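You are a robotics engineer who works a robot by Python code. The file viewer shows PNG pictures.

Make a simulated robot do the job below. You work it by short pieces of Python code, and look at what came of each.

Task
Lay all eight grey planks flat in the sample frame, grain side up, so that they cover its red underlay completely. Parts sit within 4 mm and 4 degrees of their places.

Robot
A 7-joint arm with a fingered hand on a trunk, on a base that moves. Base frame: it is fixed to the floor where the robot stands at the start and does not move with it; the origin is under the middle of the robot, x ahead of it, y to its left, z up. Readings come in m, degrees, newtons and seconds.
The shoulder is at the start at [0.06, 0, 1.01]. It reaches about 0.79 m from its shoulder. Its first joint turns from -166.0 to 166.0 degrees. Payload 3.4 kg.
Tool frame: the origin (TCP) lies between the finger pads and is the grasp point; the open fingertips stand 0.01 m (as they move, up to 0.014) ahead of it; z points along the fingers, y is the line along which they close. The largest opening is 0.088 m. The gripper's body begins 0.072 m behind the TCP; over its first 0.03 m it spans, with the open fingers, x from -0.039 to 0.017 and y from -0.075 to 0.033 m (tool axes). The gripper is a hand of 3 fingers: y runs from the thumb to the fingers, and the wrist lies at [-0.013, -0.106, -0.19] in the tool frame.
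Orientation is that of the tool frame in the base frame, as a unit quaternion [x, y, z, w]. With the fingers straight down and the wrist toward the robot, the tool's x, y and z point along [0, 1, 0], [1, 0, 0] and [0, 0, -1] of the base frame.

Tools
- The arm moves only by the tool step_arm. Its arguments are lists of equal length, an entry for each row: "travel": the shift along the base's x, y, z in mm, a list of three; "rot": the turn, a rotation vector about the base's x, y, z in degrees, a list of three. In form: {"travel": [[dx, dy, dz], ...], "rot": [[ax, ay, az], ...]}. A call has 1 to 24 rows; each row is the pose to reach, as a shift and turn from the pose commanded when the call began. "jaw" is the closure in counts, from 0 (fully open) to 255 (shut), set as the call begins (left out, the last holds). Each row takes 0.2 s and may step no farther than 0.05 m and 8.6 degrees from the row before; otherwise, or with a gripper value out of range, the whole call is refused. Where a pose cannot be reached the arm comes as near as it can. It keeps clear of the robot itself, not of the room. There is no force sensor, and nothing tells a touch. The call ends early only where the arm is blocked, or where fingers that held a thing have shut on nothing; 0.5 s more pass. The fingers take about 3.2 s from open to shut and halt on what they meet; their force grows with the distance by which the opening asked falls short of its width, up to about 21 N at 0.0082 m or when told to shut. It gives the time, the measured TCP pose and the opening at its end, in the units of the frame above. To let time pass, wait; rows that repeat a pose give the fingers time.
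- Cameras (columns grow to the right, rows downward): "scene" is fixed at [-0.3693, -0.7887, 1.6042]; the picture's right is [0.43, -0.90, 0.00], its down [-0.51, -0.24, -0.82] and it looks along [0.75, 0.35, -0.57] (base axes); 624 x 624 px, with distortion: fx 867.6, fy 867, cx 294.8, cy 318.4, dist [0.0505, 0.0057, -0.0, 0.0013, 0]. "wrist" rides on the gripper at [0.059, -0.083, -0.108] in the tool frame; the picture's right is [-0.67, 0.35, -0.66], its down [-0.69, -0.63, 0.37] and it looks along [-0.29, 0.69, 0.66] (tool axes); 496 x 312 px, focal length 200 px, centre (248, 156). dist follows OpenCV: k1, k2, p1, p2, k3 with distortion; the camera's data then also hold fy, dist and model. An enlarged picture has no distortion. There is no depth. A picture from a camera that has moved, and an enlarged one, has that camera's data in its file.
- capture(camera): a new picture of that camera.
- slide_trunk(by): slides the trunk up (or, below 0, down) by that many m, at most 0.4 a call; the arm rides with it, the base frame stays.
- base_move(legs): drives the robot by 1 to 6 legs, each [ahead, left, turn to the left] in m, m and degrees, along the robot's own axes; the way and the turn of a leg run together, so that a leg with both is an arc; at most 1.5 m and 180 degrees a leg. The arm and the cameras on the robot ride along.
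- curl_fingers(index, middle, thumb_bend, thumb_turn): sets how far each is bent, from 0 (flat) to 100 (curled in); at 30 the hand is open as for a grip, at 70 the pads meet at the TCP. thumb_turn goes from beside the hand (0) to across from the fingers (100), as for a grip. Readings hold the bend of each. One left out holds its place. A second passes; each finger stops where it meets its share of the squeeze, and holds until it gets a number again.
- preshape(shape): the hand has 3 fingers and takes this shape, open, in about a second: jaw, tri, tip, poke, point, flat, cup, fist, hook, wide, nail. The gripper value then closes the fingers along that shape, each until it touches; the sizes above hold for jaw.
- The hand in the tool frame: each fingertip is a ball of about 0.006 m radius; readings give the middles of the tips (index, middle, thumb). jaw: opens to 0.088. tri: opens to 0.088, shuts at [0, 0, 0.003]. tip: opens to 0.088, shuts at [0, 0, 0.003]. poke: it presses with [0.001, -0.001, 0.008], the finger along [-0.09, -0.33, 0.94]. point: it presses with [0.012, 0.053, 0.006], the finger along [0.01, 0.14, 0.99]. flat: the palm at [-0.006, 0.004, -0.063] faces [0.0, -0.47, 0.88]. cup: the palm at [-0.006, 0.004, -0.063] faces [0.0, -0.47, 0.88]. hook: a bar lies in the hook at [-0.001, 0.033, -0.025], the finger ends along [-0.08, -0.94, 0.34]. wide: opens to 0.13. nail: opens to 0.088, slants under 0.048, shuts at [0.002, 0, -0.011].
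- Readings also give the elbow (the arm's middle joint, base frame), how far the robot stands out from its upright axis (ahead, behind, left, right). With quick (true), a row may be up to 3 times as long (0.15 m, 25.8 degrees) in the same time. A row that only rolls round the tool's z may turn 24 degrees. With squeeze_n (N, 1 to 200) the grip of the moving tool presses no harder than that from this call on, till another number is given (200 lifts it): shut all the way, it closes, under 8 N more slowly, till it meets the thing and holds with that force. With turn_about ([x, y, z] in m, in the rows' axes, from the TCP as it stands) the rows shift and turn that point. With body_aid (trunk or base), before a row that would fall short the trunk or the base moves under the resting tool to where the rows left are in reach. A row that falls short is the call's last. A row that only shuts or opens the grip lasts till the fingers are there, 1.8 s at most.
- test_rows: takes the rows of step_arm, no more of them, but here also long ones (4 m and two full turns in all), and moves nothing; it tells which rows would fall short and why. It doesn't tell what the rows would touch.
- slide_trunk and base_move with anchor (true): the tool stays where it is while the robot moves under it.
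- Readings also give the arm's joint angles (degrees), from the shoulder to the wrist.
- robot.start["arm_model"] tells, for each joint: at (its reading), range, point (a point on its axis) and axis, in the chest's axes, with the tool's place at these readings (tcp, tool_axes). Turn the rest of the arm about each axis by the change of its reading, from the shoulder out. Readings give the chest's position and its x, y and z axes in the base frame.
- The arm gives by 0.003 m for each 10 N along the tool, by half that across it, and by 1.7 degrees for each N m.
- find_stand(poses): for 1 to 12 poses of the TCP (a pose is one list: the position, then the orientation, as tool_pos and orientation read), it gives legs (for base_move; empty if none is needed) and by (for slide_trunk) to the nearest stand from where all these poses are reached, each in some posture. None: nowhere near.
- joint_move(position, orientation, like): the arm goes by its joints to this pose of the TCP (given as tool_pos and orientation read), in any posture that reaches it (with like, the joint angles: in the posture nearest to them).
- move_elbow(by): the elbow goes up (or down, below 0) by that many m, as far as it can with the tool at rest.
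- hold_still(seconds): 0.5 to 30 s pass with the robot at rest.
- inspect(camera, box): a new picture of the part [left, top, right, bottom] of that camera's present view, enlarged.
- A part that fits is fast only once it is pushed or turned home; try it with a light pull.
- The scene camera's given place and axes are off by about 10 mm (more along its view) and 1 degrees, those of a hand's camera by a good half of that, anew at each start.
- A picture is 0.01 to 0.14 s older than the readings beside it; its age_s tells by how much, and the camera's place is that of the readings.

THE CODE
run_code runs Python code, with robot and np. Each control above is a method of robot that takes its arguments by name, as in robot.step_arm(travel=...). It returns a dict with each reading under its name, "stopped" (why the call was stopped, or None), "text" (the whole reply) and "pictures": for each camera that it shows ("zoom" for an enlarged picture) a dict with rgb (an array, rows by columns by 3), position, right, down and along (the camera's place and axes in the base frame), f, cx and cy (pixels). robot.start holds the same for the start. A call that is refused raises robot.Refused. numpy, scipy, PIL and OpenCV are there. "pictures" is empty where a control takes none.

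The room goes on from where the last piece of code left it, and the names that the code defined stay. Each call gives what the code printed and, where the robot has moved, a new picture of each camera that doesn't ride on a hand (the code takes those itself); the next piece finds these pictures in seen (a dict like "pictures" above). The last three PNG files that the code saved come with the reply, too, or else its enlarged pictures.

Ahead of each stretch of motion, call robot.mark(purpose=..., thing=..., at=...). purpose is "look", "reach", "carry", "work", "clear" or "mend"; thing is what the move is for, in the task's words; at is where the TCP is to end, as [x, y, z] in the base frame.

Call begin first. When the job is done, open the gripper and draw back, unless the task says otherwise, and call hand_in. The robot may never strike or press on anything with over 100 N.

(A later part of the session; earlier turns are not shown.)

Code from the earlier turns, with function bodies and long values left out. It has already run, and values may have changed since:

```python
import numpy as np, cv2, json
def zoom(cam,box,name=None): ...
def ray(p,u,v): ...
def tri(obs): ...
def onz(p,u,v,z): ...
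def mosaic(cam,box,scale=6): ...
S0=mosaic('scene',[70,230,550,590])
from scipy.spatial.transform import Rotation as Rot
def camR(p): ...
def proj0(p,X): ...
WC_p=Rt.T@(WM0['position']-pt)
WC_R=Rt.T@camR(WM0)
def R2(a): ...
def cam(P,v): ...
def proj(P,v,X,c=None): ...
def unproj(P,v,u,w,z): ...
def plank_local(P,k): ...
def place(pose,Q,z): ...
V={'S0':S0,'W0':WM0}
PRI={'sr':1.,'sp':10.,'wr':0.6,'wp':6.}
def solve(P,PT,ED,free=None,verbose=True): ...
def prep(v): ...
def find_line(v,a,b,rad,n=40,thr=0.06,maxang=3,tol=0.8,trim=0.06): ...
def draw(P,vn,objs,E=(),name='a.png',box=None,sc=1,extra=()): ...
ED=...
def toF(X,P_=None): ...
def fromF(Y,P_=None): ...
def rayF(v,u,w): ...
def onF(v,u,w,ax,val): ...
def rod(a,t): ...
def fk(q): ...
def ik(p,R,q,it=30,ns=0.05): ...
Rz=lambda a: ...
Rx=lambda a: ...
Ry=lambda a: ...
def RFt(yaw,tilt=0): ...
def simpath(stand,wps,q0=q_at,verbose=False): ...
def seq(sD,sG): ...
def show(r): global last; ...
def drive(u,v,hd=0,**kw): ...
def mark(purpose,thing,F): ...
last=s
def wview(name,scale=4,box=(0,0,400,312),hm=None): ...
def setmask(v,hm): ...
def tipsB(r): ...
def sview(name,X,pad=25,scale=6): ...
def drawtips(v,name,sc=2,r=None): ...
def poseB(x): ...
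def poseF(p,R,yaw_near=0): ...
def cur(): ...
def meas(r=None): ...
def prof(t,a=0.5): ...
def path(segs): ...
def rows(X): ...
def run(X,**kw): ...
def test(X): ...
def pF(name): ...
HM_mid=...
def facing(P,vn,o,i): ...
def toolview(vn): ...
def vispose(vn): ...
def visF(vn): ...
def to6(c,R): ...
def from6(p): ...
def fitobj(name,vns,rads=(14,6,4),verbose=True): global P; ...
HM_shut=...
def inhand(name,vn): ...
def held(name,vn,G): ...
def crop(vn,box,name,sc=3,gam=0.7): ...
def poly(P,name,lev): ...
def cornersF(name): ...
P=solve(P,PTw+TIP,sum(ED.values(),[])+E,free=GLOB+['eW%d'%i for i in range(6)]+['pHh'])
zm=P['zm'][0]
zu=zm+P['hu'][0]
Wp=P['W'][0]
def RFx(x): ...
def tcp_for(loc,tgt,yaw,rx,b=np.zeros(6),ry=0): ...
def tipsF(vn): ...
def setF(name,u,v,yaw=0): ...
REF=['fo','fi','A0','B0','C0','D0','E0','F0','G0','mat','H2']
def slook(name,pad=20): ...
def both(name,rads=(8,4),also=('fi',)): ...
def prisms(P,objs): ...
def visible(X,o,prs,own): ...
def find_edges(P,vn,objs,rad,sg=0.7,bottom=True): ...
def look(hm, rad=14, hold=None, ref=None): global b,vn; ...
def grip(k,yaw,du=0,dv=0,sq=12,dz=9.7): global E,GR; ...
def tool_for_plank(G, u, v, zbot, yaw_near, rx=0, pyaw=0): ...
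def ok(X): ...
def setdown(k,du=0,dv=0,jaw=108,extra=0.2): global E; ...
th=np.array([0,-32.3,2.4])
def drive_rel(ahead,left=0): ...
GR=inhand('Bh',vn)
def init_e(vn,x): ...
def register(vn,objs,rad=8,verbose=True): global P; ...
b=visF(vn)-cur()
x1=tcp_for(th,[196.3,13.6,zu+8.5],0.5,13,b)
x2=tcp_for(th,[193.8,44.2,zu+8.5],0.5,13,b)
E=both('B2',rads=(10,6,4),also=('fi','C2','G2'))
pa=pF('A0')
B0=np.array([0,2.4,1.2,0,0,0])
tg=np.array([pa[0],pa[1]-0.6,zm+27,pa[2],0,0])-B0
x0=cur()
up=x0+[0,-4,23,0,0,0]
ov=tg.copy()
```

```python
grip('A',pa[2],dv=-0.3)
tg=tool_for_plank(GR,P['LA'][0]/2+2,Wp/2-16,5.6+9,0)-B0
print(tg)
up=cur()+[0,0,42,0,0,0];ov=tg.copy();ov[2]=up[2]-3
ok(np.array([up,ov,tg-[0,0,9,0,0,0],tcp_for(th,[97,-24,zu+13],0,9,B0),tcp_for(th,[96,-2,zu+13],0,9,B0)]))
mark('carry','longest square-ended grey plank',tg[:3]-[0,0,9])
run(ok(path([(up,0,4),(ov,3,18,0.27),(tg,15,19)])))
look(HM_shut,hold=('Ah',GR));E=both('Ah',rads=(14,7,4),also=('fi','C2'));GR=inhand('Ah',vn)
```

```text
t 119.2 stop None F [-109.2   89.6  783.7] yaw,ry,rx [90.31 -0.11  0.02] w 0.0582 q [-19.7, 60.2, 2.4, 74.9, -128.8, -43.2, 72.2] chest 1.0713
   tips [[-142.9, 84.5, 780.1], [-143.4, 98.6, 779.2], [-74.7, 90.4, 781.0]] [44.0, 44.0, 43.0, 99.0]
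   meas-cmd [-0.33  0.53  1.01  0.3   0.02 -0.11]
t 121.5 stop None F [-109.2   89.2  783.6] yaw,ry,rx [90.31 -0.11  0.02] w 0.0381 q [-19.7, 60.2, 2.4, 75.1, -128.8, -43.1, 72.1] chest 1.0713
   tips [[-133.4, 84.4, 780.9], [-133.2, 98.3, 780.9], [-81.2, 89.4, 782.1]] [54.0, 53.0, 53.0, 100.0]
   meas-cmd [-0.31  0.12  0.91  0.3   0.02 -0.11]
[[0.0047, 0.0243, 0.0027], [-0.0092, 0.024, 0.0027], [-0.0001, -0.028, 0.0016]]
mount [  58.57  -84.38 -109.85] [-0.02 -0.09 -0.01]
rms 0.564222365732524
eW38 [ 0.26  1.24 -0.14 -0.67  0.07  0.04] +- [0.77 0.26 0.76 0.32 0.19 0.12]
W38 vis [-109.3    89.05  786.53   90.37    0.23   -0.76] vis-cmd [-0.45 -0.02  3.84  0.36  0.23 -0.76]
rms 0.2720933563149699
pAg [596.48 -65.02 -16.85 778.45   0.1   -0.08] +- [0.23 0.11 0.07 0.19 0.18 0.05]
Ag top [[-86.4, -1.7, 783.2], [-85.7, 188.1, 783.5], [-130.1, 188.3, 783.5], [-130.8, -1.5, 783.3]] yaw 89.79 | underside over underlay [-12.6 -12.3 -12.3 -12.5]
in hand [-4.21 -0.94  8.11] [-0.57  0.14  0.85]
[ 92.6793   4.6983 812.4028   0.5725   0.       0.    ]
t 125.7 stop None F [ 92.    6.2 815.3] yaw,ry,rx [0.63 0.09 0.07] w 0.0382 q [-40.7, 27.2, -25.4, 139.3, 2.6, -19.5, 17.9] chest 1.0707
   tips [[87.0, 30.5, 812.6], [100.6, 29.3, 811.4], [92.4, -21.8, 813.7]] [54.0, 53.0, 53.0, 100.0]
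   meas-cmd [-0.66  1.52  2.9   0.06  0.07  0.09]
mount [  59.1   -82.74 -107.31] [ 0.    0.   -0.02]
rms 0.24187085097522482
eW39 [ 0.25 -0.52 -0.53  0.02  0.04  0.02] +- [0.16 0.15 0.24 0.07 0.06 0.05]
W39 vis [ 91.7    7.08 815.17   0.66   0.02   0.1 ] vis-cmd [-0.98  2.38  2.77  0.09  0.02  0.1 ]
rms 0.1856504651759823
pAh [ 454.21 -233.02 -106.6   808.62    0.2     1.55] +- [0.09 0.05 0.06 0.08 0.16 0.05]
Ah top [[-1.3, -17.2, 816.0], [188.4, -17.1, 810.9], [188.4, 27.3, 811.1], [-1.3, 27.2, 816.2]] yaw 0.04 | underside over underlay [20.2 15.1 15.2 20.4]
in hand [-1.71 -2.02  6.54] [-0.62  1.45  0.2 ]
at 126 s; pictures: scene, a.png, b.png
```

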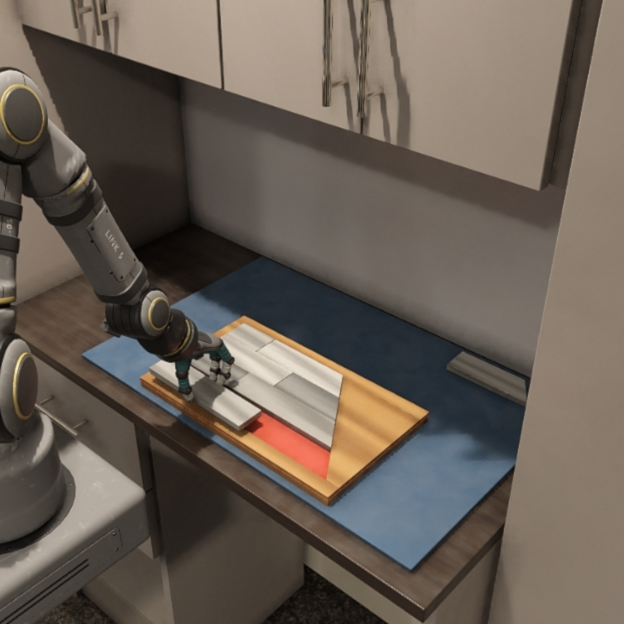

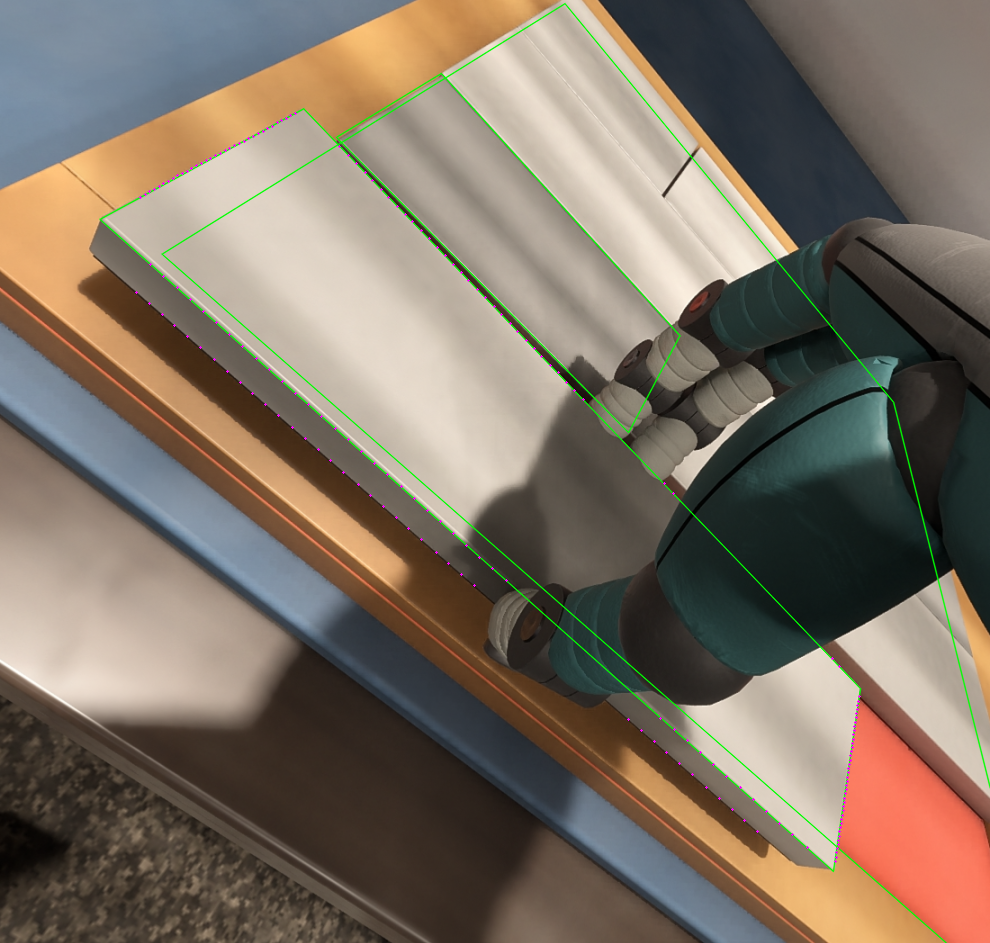

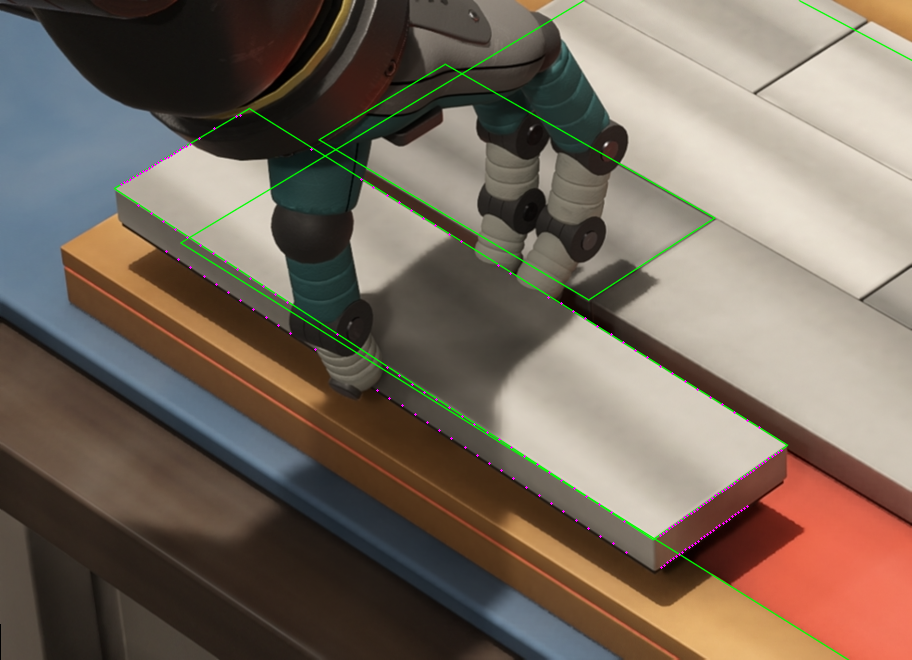

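```python
x0=cur();x1=x0+[2.6,2.0,0,0,0,0];x2=x1+[0,0,-12.0,0,0,-0.8]
run(path([(x1,0,2),(x2,0,4)]))
look(HM_shut,hold=('Ah',GR));E=both('Ah',rads=(14,7,4),also=('fi','C2'));GR=inhand('Ah',vn);print(tipsF(vn)-[0,0,zu])
```

```text
t 126.8 stop None F [ 95.5   8.4 802.6] yaw,ry,rx [ 0.63 -0.73  0.03] w 0.0382 q [-40.0, 30.4, -24.7, 138.1, 2.8, -21.1, 18.3] chest 1.0707
   tips [[90.6, 32.7, 799.8], [104.1, 31.5, 798.8], [96.0, -19.6, 801.0]] [54.0, 53.0, 53.0, 100.0]
   meas-cmd [0.26 1.72 2.2  0.06 0.03 0.07]
mount [  59.89  -83.08 -106.81] [ 0.05  0.   -0.06]
rms 0.2648248319184237
eW40 [ 0.35 -0.93  0.91  0.02  0.03 -0.01] +- [0.16 0.13 0.22 0.07 0.06 0.05]
W40 vis [ 94.74   9.11 803.33   0.68  -0.05  -0.72] vis-cmd [-0.54  2.41  2.92  0.11 -0.05  0.08]
rms 0.5380079422288027
pAh [ 455.3  -236.75 -106.6   797.27    1.27    0.35] +- [0.09 0.05 0.06 0.09 0.19 0.05]
Ah top [[1.8, -15.2, 802.3], [191.6, -15.0, 801.1], [191.6, 29.4, 802.1], [1.8, 29.2, 803.3]] yaw 0.04 | underside over underlay [6.5 5.3 6.3 7.4]
in hand [-1.85 -1.92  6.08] [-0.66  1.05  1.34]
[[ 89.7834  33.3471  16.5156]
 [103.312   32.2073  15.4868]
 [ 95.1926 -18.8909  17.7305]]
at 127 s; pictures: scene, a.png, b.png
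```

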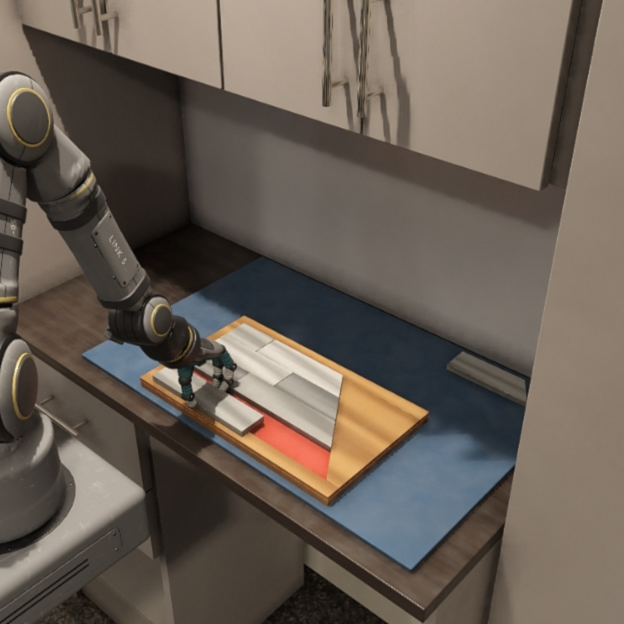

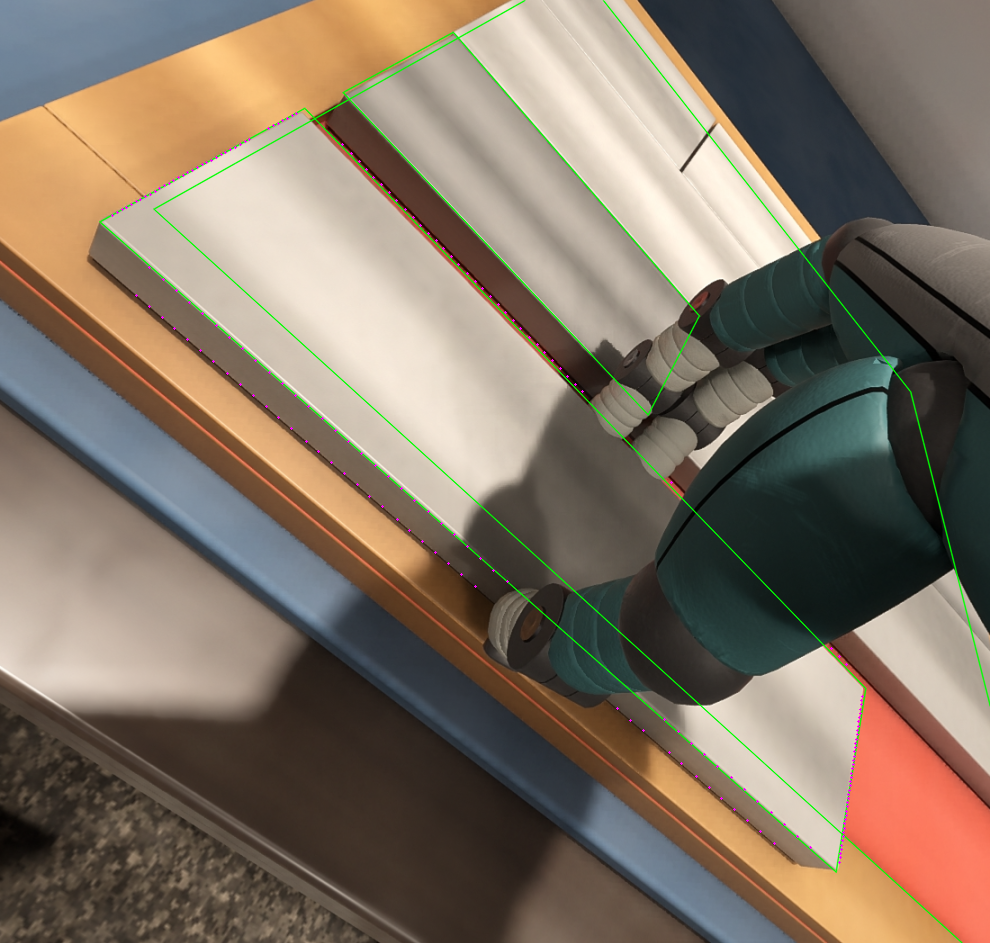

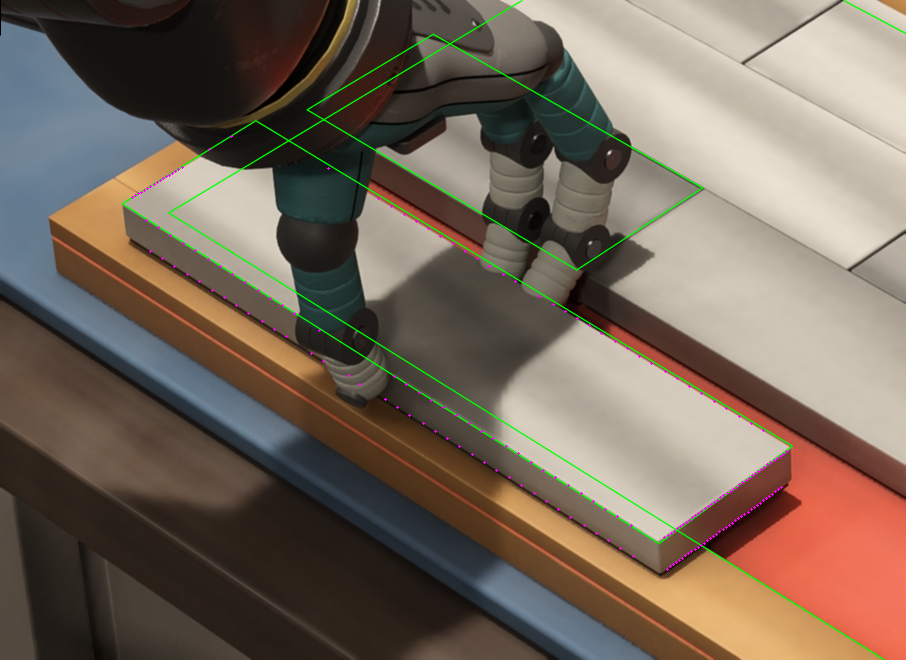

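```python
run(cur()[None],jaw=108)
def leaning(name,u,x,yaw=0):
    h=P['hf'][0]-P['hu'][0];a=np.degrees(np.arcsin(h/(Wp-x-0.7)))
    R=Rx(-a);c=np.array([u,0,zu+h])+R@[0,Wp/2-x,P['bk'][0]+P['t'][0]/2]
    P['p'+name]=to6(fromF(c),Rz(P['fr'][2]+yaw)@R)
leaning('A1',96.7,15)
look(HM_mid,hold=('A1',None));E=both('A1',rads=(10,6,4),also=('fi','C2'));print(tipsF(vn)-[0,0,zu])
```

```text
t 127.9 stop None F [ 94.6   8.8 801.8] yaw,ry,rx [ 0.79 -0.64  0.1 ] w 0.0512 q [-40.1, 30.5, -24.7, 138.1, 2.9, -21.2, 18.3] chest 1.0707
   tips [[89.1, 39.3, 798.0], [102.6, 39.5, 798.3], [94.9, -23.9, 799.1]] [47.0, 47.0, 47.0, 99.0]
   meas-cmd [-0.68  2.07  1.4   0.22  0.1   0.16]
mount [  57.51  -83.03 -107.58] [ 0.02 -0.09  0.16]
rms 0.27067970347624826
eW41 [0.6  1.45 0.34 0.04 0.07 0.09] +- [0.16 0.14 0.22 0.07 0.06 0.05]
W41 vis [ 94.3    8.91 802.89   0.72  -0.01  -0.7 ] vis-cmd [-0.98  2.21  2.48  0.15 -0.01  0.1 ]
rms 0.18526343158569658
pA1 [ 456.33 -236.87 -107.24  795.06  -12.12   -0.15] +- [0.1  0.06 0.08 0.1  0.13 0.06]
A1 top [[1.4, -11.5, 804.3], [191.2, -13.4, 804.8], [191.6, 30.0, 795.4], [1.8, 31.9, 795.0]] yaw -0.6 | underside over underlay [ 8.7  9.2 -0.2 -0.6]
[[ 88.8686  39.4431  14.9901]
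 [102.364   39.6122  15.3561]
 [ 94.5458 -23.7905  16.2656]]
at 128 s; pictures: scene, a.png, b.png
```

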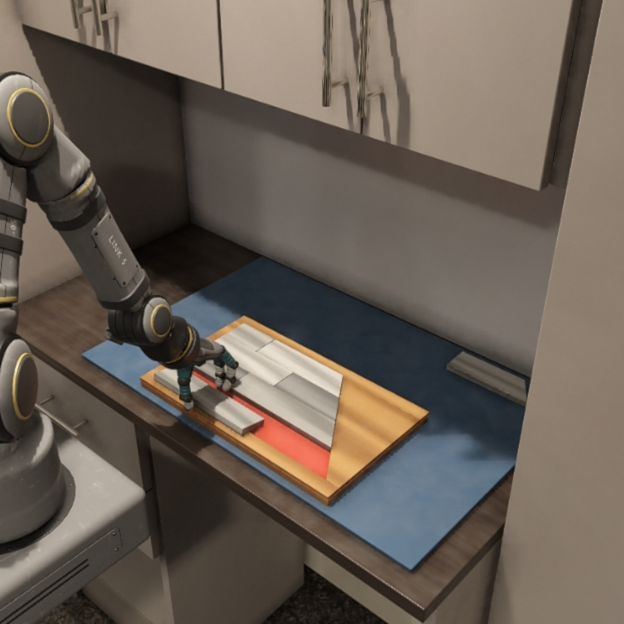

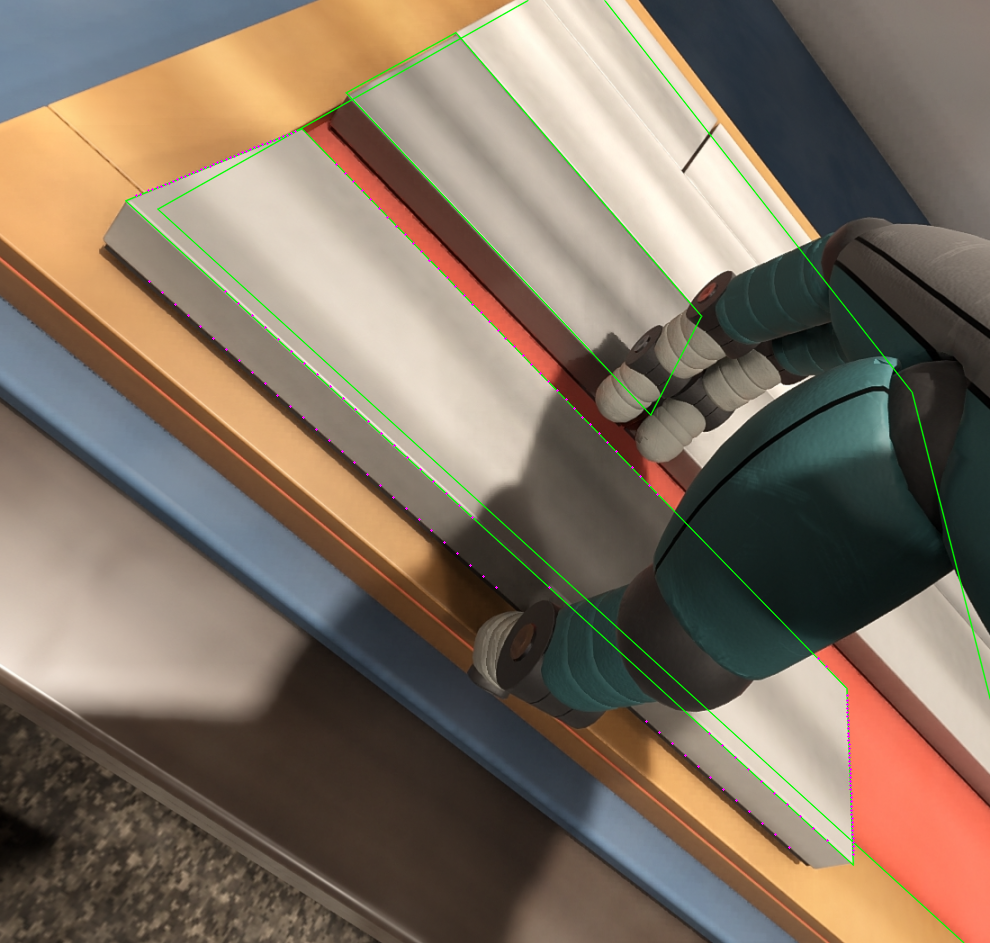

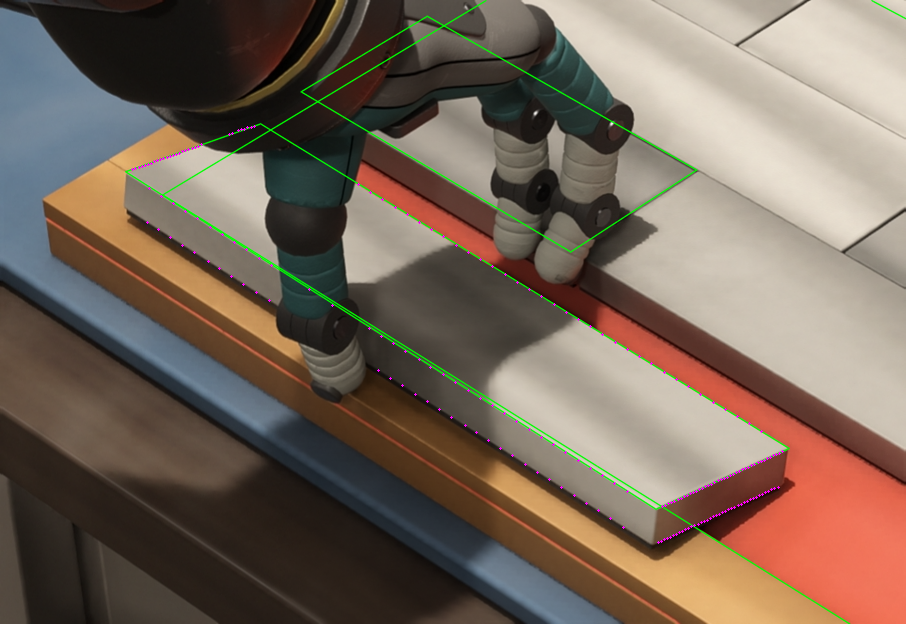

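```python
x1=tcp_for(th,[98.4,-22,zu+14],0.5,8,b);x2=tcp_for(th,[96.8,-1.8,zu+13.8],0.5,8,b)
mark('work','longest square-ended grey plank',x2[:3])
run(ok(path([(x1,0,3),(x2,2,10,0.3)])))
print(last['fingertips'])
leaning('A3',95.2,-1.2)
look(HM_mid,hold=('A3',None));sn=slook('A3');print(tipsF(vn)-[0,0,zu])
draw(P,vn,['A3'],name='a.png',box=(200,200,1400,1248),sc=0.9);draw(P,sn,['A3'],name='b.png',sc=1.2)
```

```text
t 130.9 stop None F [ 97.7  29.1 803. ] yaw,ry,rx [0.66 0.28 7.75] w 0.051 q [-39.8, 34.2, -24.8, 138.2, 4.4, -32.1, 18.7] chest 1.0707
   tips [[92.2, 59.9, 803.4], [105.7, 60.0, 803.5], [97.7, -1.9, 795.7]] [47.0, 47.0, 47.0, 100.0]
   meas-cmd [ 0.21  1.47  0.79  0.16 -0.25  0.28]
[[0.0051, 0.0306, 0.0038], [-0.0084, 0.0306, 0.0036], [0.0004, -0.0317, 0.0031]]
mount [  58.45  -84.43 -108.28] [-0.01 -0.02  0.05]
rms 0.5231194618824021
eW42 [ 2.85  1.47 -1.34 -0.4   0.43 -0.03] +- [0.16 0.15 0.22 0.08 0.06 0.05]
W42 vis [ 95.56  29.98 802.89   0.64   7.46  -0.25] vis-cmd [-1.93  2.34  0.68  0.14 -0.54 -0.25]
[[ 90.1345  60.7559  19.0394]
 [103.6326  60.8725  19.3163]
 [ 95.5307  -1.0549  11.679 ]]
at 131 s; pictures: scene, a.png, b.png
```

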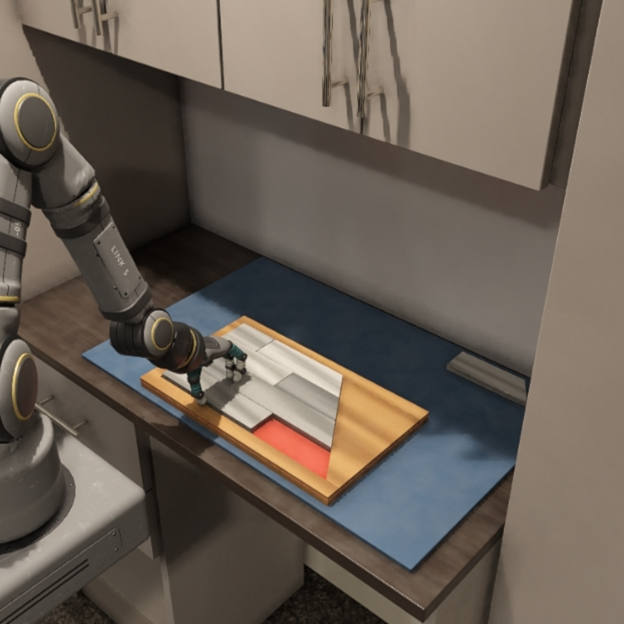

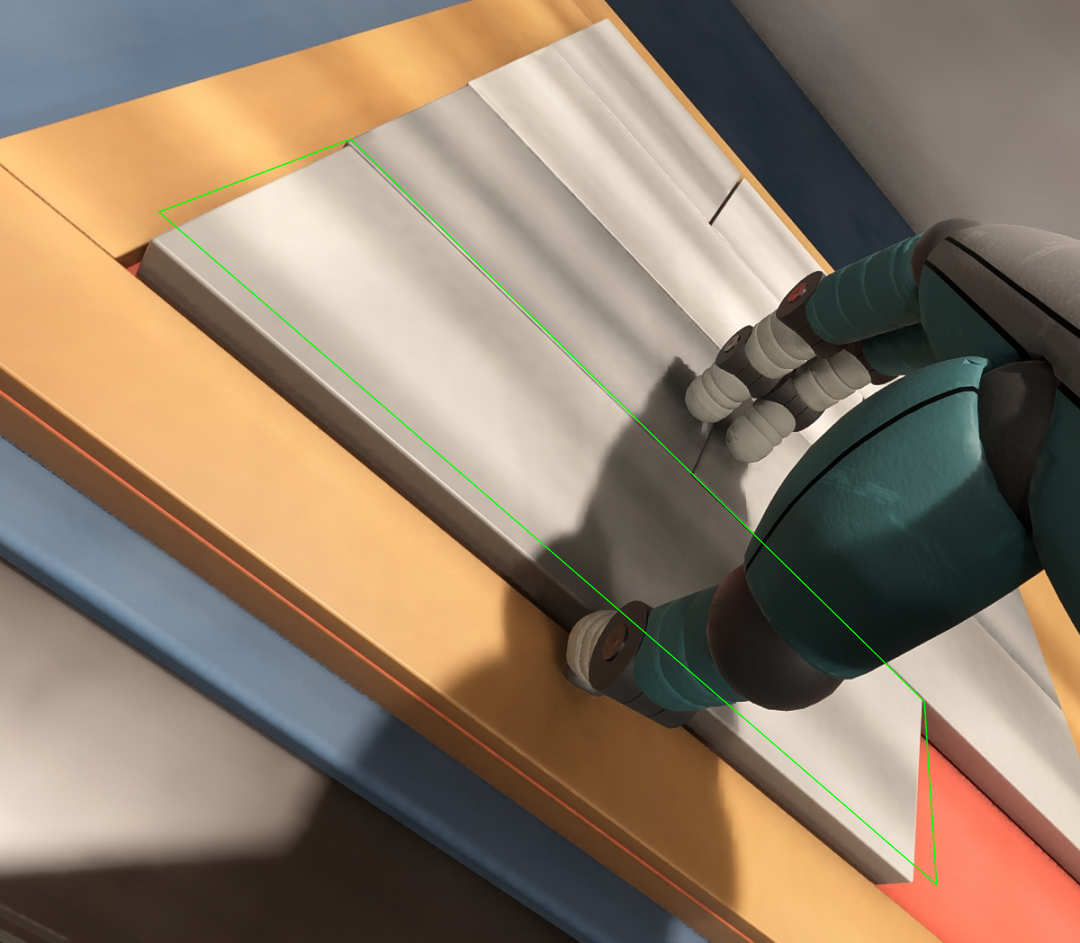

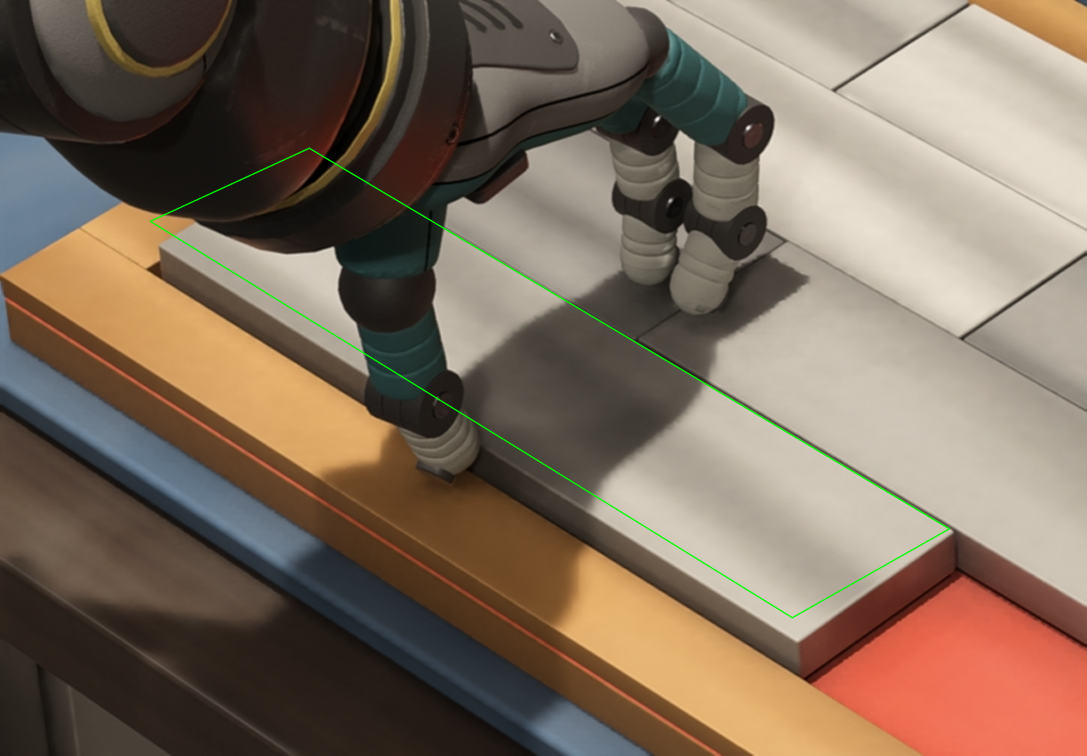

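```python
setF('A2',96,24.8);V[vn]['occ']=REF+['A2']
E=fitobj('A2',[sn],rads=(8,4));cornersF('A2')
register(vn,REF+['A2']);b=visF(vn)-cur();print(b)
E=fitobj('A2',[vn,sn],rads=(6,4));cornersF('A2');print(tipsF(vn)-[0,0,zu])
crop(vn,(280,320,700,600),'a.png',2.5);draw(P,sn,['A2','fi'],E,name='b.png',sc=1.2)
f=pF('F0');print(f)
```

```text
rms 0.059294900657523214
pA2 [ 471.81 -241.75 -106.65] +- [0.12 0.11 0.12]
A2 top [[1.8, 2.3, 795.8], [191.6, 2.2, 795.8], [191.7, 46.6, 795.8], [1.9, 46.7, 795.8]] yaw -0.01 | underside over underlay [0. 0. 0. 0.]
rms 0.5252111837467417
eW42 [ 1.95  0.55 -0.13  0.01  0.57  0.16] +- [0.09 0.08 0.12 0.05 0.05 0.04]
[-0.793   1.7374  1.8846  0.2848 -0.7983  0.1288]
rms 0.3738271000850175
pA2 [ 471.95 -241.63 -106.54] +- [0.07 0.05 0.06]
A2 top [[1.7, 2.2, 795.8], [191.5, 2.5, 795.8], [191.5, 46.9, 795.8], [1.7, 46.6, 795.8]] yaw 0.09 | underside over underlay [0. 0. 0. 0.]
[[ 91.173   60.1377  20.1421]
 [104.6722  60.2999  20.3337]
 [ 96.7275  -1.6873  13.0229]]
[365.9336 343.5952  -0.1218]
at 131 s; pictures: a.png, b.png
```

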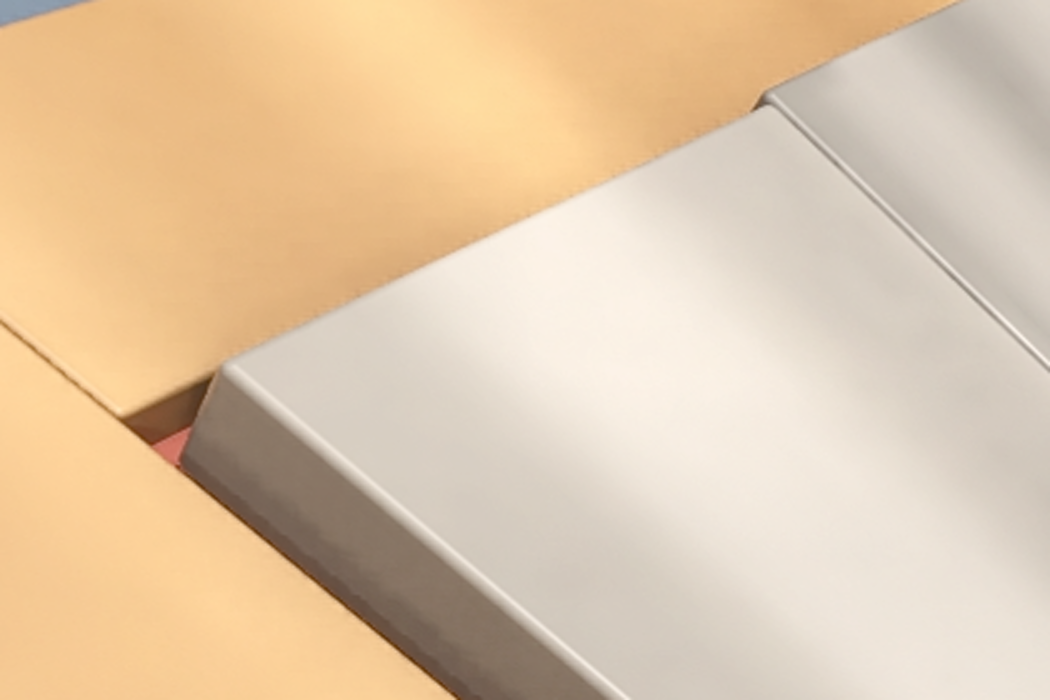

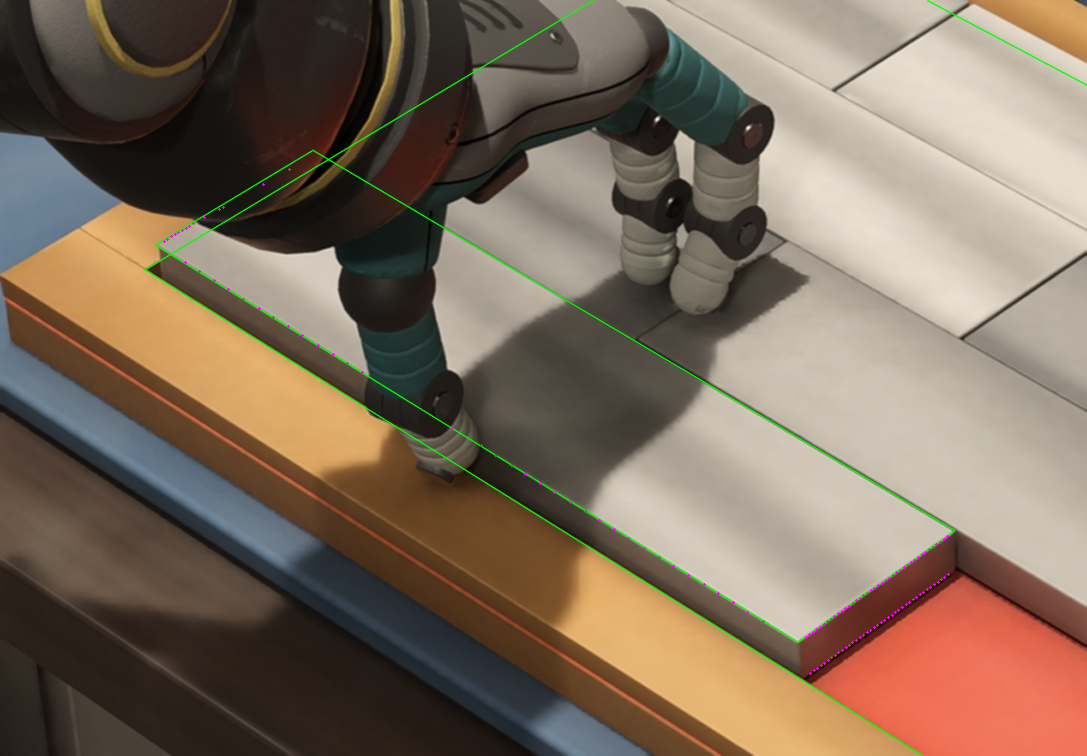

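```python
run(path([(cur()+[-3.5,0,0,0,0,0],0,3)]))
setF('A2',95.7,24.6);look(HM_mid,hold=('A2',None));sn=slook('A2')
E=fitobj('A2',[sn],rads=(8,4));cornersF('A2')
crop(vn,(280,320,700,600),'a.png',2.5);draw(P,sn,['A2','fi'],E,name='b.png',sc=1.2)
print(robot.find_stand(poses=[list(map(float,np.r_[poseB(x)[0]/1000,Rot.from_matrix(poseB(x)[1]).as_quat()])) for x in [np.array([f[0],f[1],782,0,0,0]),np.array([f[0],f[1],825,0,0,0])]])['text'])
```

```text
t 132.2 stop None F [ 94.3  30.2 804.2] yaw,ry,rx [0.73 0.28 7.75] w 0.0504 q [-40.4, 34.3, -24.8, 137.9, 5.3, -31.7, 18.5] chest 1.0707
   tips [[88.7, 60.9, 804.6], [102.2, 61.1, 804.7], [95.4, -1.2, 798.2]] [47.0, 47.0, 47.0, 100.0]
   meas-cmd [ 0.26  2.53  1.99  0.23 -0.25  0.28]
mount [  58.87  -83.62 -108.09] [ 0.01  0.01 -0.01]
rms 0.27071960907316467
eW43 [ 0.72  0.56 -1.44 -0.13 -0.05 -0.02] +- [0.16 0.14 0.23 0.07 0.06 0.05]
W43 vis [ 93.01  30.1  803.84   0.73   7.82   0.18] vis-cmd [-0.98  2.46  1.63  0.23 -0.18  0.18]
rms 0.4863504591194399
pA2 [ 472.36 -242.03 -106.71] +- [0.12 0.1  0.12]
A2 top [[1.9, 3.0, 795.8], [191.7, 2.7, 795.8], [191.8, 47.1, 795.8], [2.0, 47.4, 795.8]] yaw -0.08 | underside over underlay [0. 0. 0. 0.]
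legs: [[0.15, -0.075, 0.0]]
by: -0.1
at 132 s; pictures: scene, a.png, b.png
```

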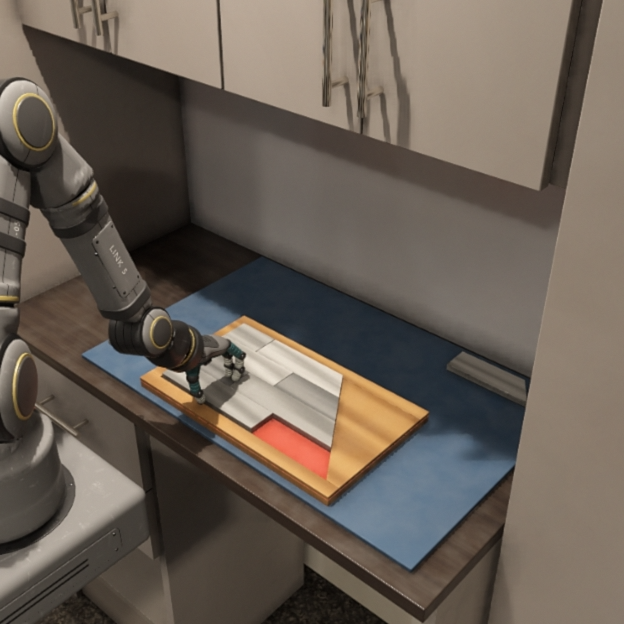

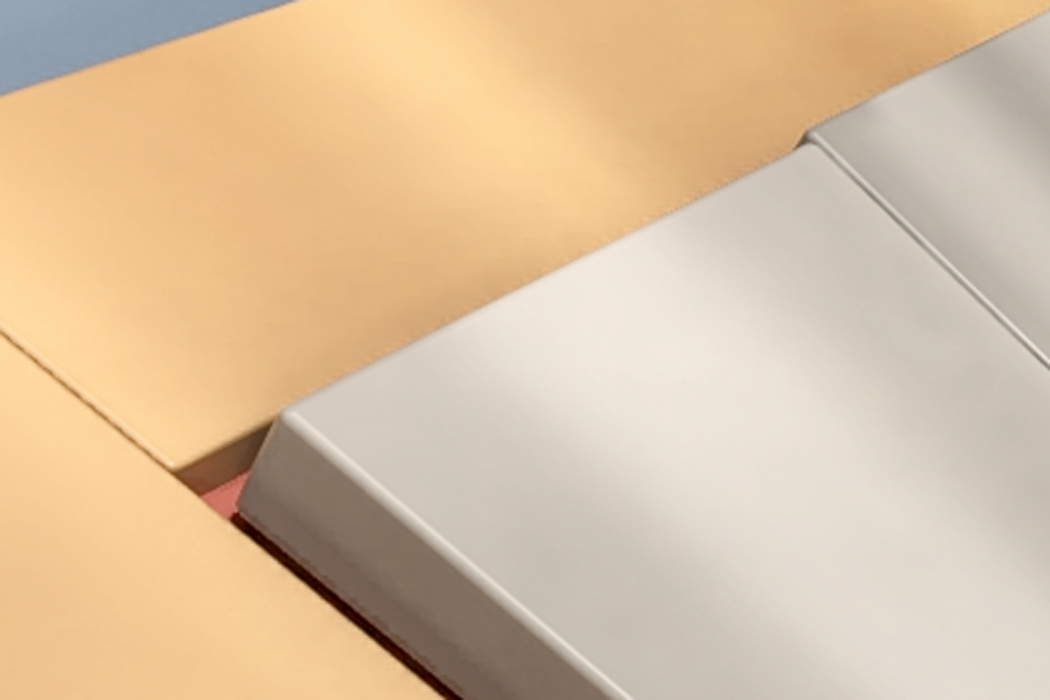

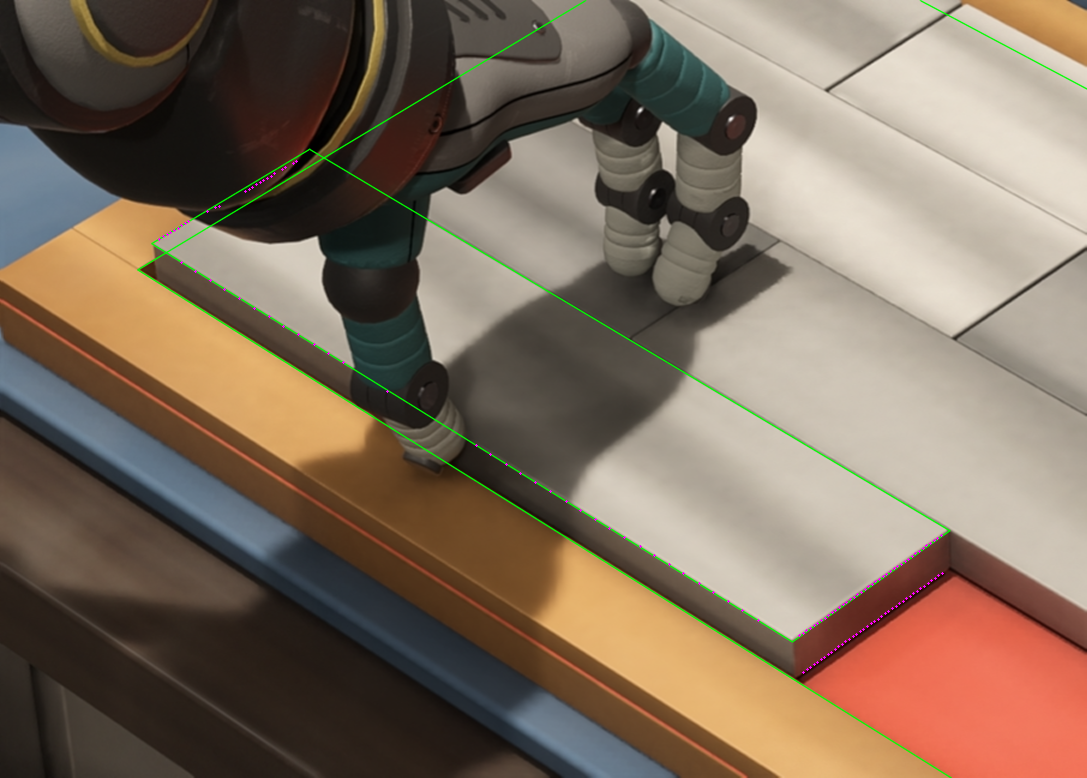

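```python
REF.append('A2')
pv,Rv=vispose('W3');Rc,oc=cam(P,V['S3'])
for nm,uv,xx in[('mDIP',(1049,360),-17),('mPIP',(1115,201),-20),('mPIP outer',(1176,201),-20)]:
    v=V['S3'];d=Rv.T@Rc@np.array([(uv[0]/2-v['cx'])/v['f'],(uv[1]/2-v['cy'])/v['f'],1]);o=Rv.T@(oc-pv);print(nm,(o+d*(xx-o[0])/d[0]).round(1))
for zz in(764,767,770):
    print(zz,onF(S0,2*1380,2*444,2,zz),onF(S0,2*577,2*72,2,zz),onF(V['W14'],300+358/0.9,200,2,zz),onF(V['W20'],300+372/0.9,200,2,zz),onF(V['W2'],717/.75,95/.75,2,zz))
crop('W19',(600,0,1500,600),'a.png',1.2,0.6)
crop('S0',(2200,640,2800,1100),'b.png',1.6,0.6)
```

```text
mDIP [-17.   44.   -9.3]
mPIP [-20.   47.9 -35.8]
mPIP outer [-20.   54.6 -35.7]
764 [408. 401. 764.] [-174.  404.  764.] [ 19. 398. 764.] [262. 338. 764.] [531. 402. 764.]
767 [410. 397. 767.] [-170.  400.  767.] [ 21. 394. 767.] [263. 334. 767.] [527. 397. 767.]
770 [411. 393. 770.] [-167.  396.  770.] [ 22. 390. 770.] [265. 330. 770.] [522. 391. 770.]
at 132 s; pictures: a.png, b.png
```

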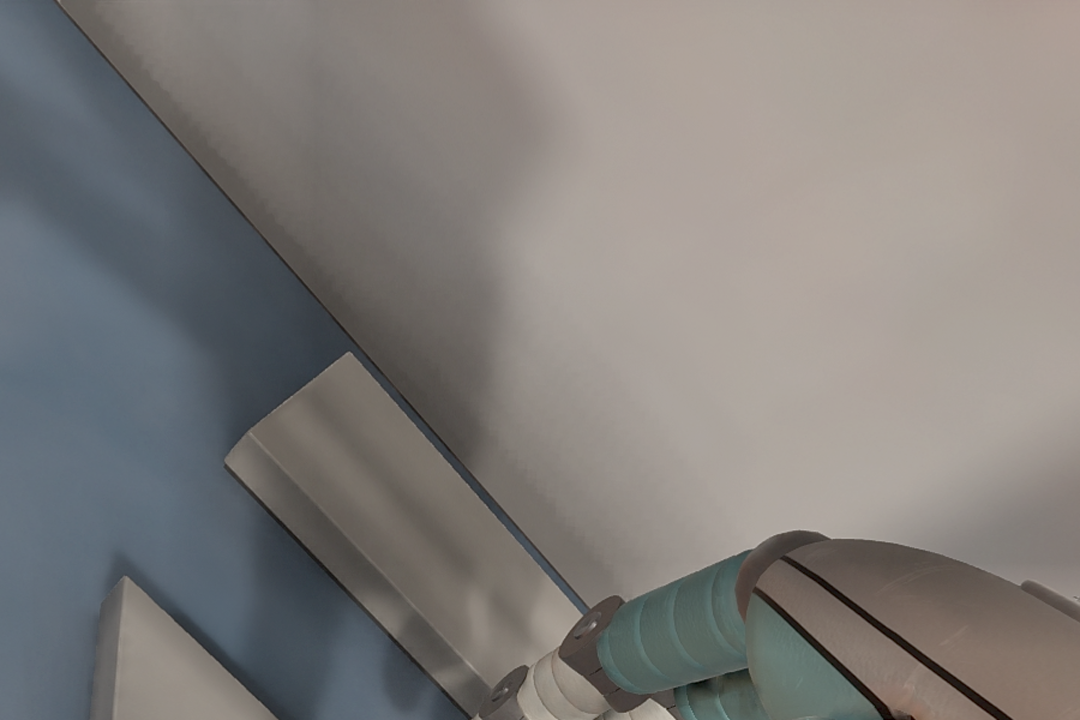

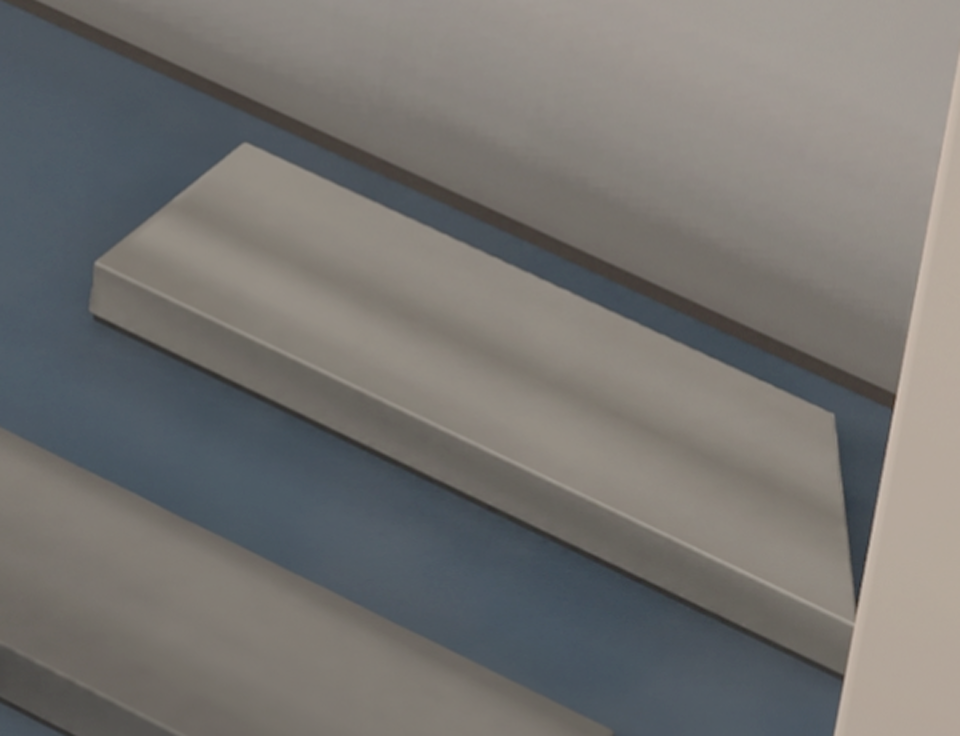

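```python
mark('reach','last slant-ended grey plank',[f[0],336.5,zm+9.5])
x0=cur();up=x0+[0,-2,20,-0.5,-8,0]
run(ok(path([(x0+[0,-3,8,0,0,0],0,2),(up,1,5)])),jaw=70)
drive_rel(0.068,-0.065)
B0=meas()-cur()+[-0.5,0.5,0.6,0,0,0];B0[3:]=0;print(B0)
tg=np.array([f[0]-0.5,333,zm+27,f[2],0,0])-B0
ov=tg.copy();ov[2]=cur()[2]-6
run(ok(path([(ov,0,12,0.4),(tg,9,13)])))
look(HM_mid);print(tipsF(vn)-[0,0,zm],toF(np.array(last['elbow'])*1000))
draw(P,vn,REF,ED[vn],name='a.png',sc=0.7)
sview('Sx',np.r_[poly(P,'F0',1),tipsB(last)],pad=30);drawtips(V['Sx'],'b.png',sc=1.3)
```

```text
t 133.8 stop None F [ 93.5  27.8 823.2] yaw,ry,rx [ 0.22 -0.23  0.12] w 0.0647 q [-38.3, 27.2, -24.8, 134.9, 1.6, -15.5, 17.5] chest 1.0707
   tips [[89.4, 65.7, 819.6], [103.0, 65.0, 818.8], [92.1, -11.7, 820.0]] [41.0, 41.0, 41.0, 98.0]
   meas-cmd [-0.48  2.11  0.99  0.22  0.12 -0.23]
t 135.0 stop None F [157.2  94.6 823.2] yaw,ry,rx [ 0.38 -0.23  0.12] w 0.0647 q [-38.3, 27.2, -24.7, 135.0, 1.6, -15.5, 17.5] chest 1.0705
   tips [[153.0, 132.6, 819.6], [166.6, 131.9, 818.8], [155.9, 55.1, 820.0]] [41.0, 41.0, 41.0, 98.0]
base [ 238.1492 -343.0596] -16.5
[-0.9781  2.6135  1.5853  0.      0.      0.    ]
t 137.9 stop None F [366.8 334.7 800.4] yaw,ry,rx [ 0.38 -0.16  0.02] w 0.0647 q [32.1, 72.3, 33.2, 56.8, -36.1, 22.9, -1.3] chest 1.0701
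   tips [[362.5, 372.7, 796.7], [376.1, 372.0, 795.9], [365.4, 295.2, 797.3]] [41.0, 41.0, 41.0, 98.0]
   meas-cmd [ 0.34  4.36  1.21  0.5   0.02 -0.16]
mount [  58.41  -83.64 -108.2 ] [ 0.1   0.15 -0.  ]
rms 0.10455433234222485
eW44 [ 0.48 -0.78  0.19  0.02  0.01 -0.08] +- [0.22 0.12 0.27 0.16 0.15 0.13]
W44 vis [367.07 334.79 801.59   0.3   -0.1    0.01] vis-cmd [ 0.66  4.4   2.4   0.43 -0.1   0.01]
[[362.8677 372.7626  24.051 ]
 [376.4717 372.0336  23.251 ]
 [365.68   295.2776  24.7844]] [ 358.7165  -55.7044 1124.1   ]
tips px [[637.0, 285.0], [695.0, 317.0], [436.0, 470.0]]
at 138 s; pictures: scene, a.png, b.png
```

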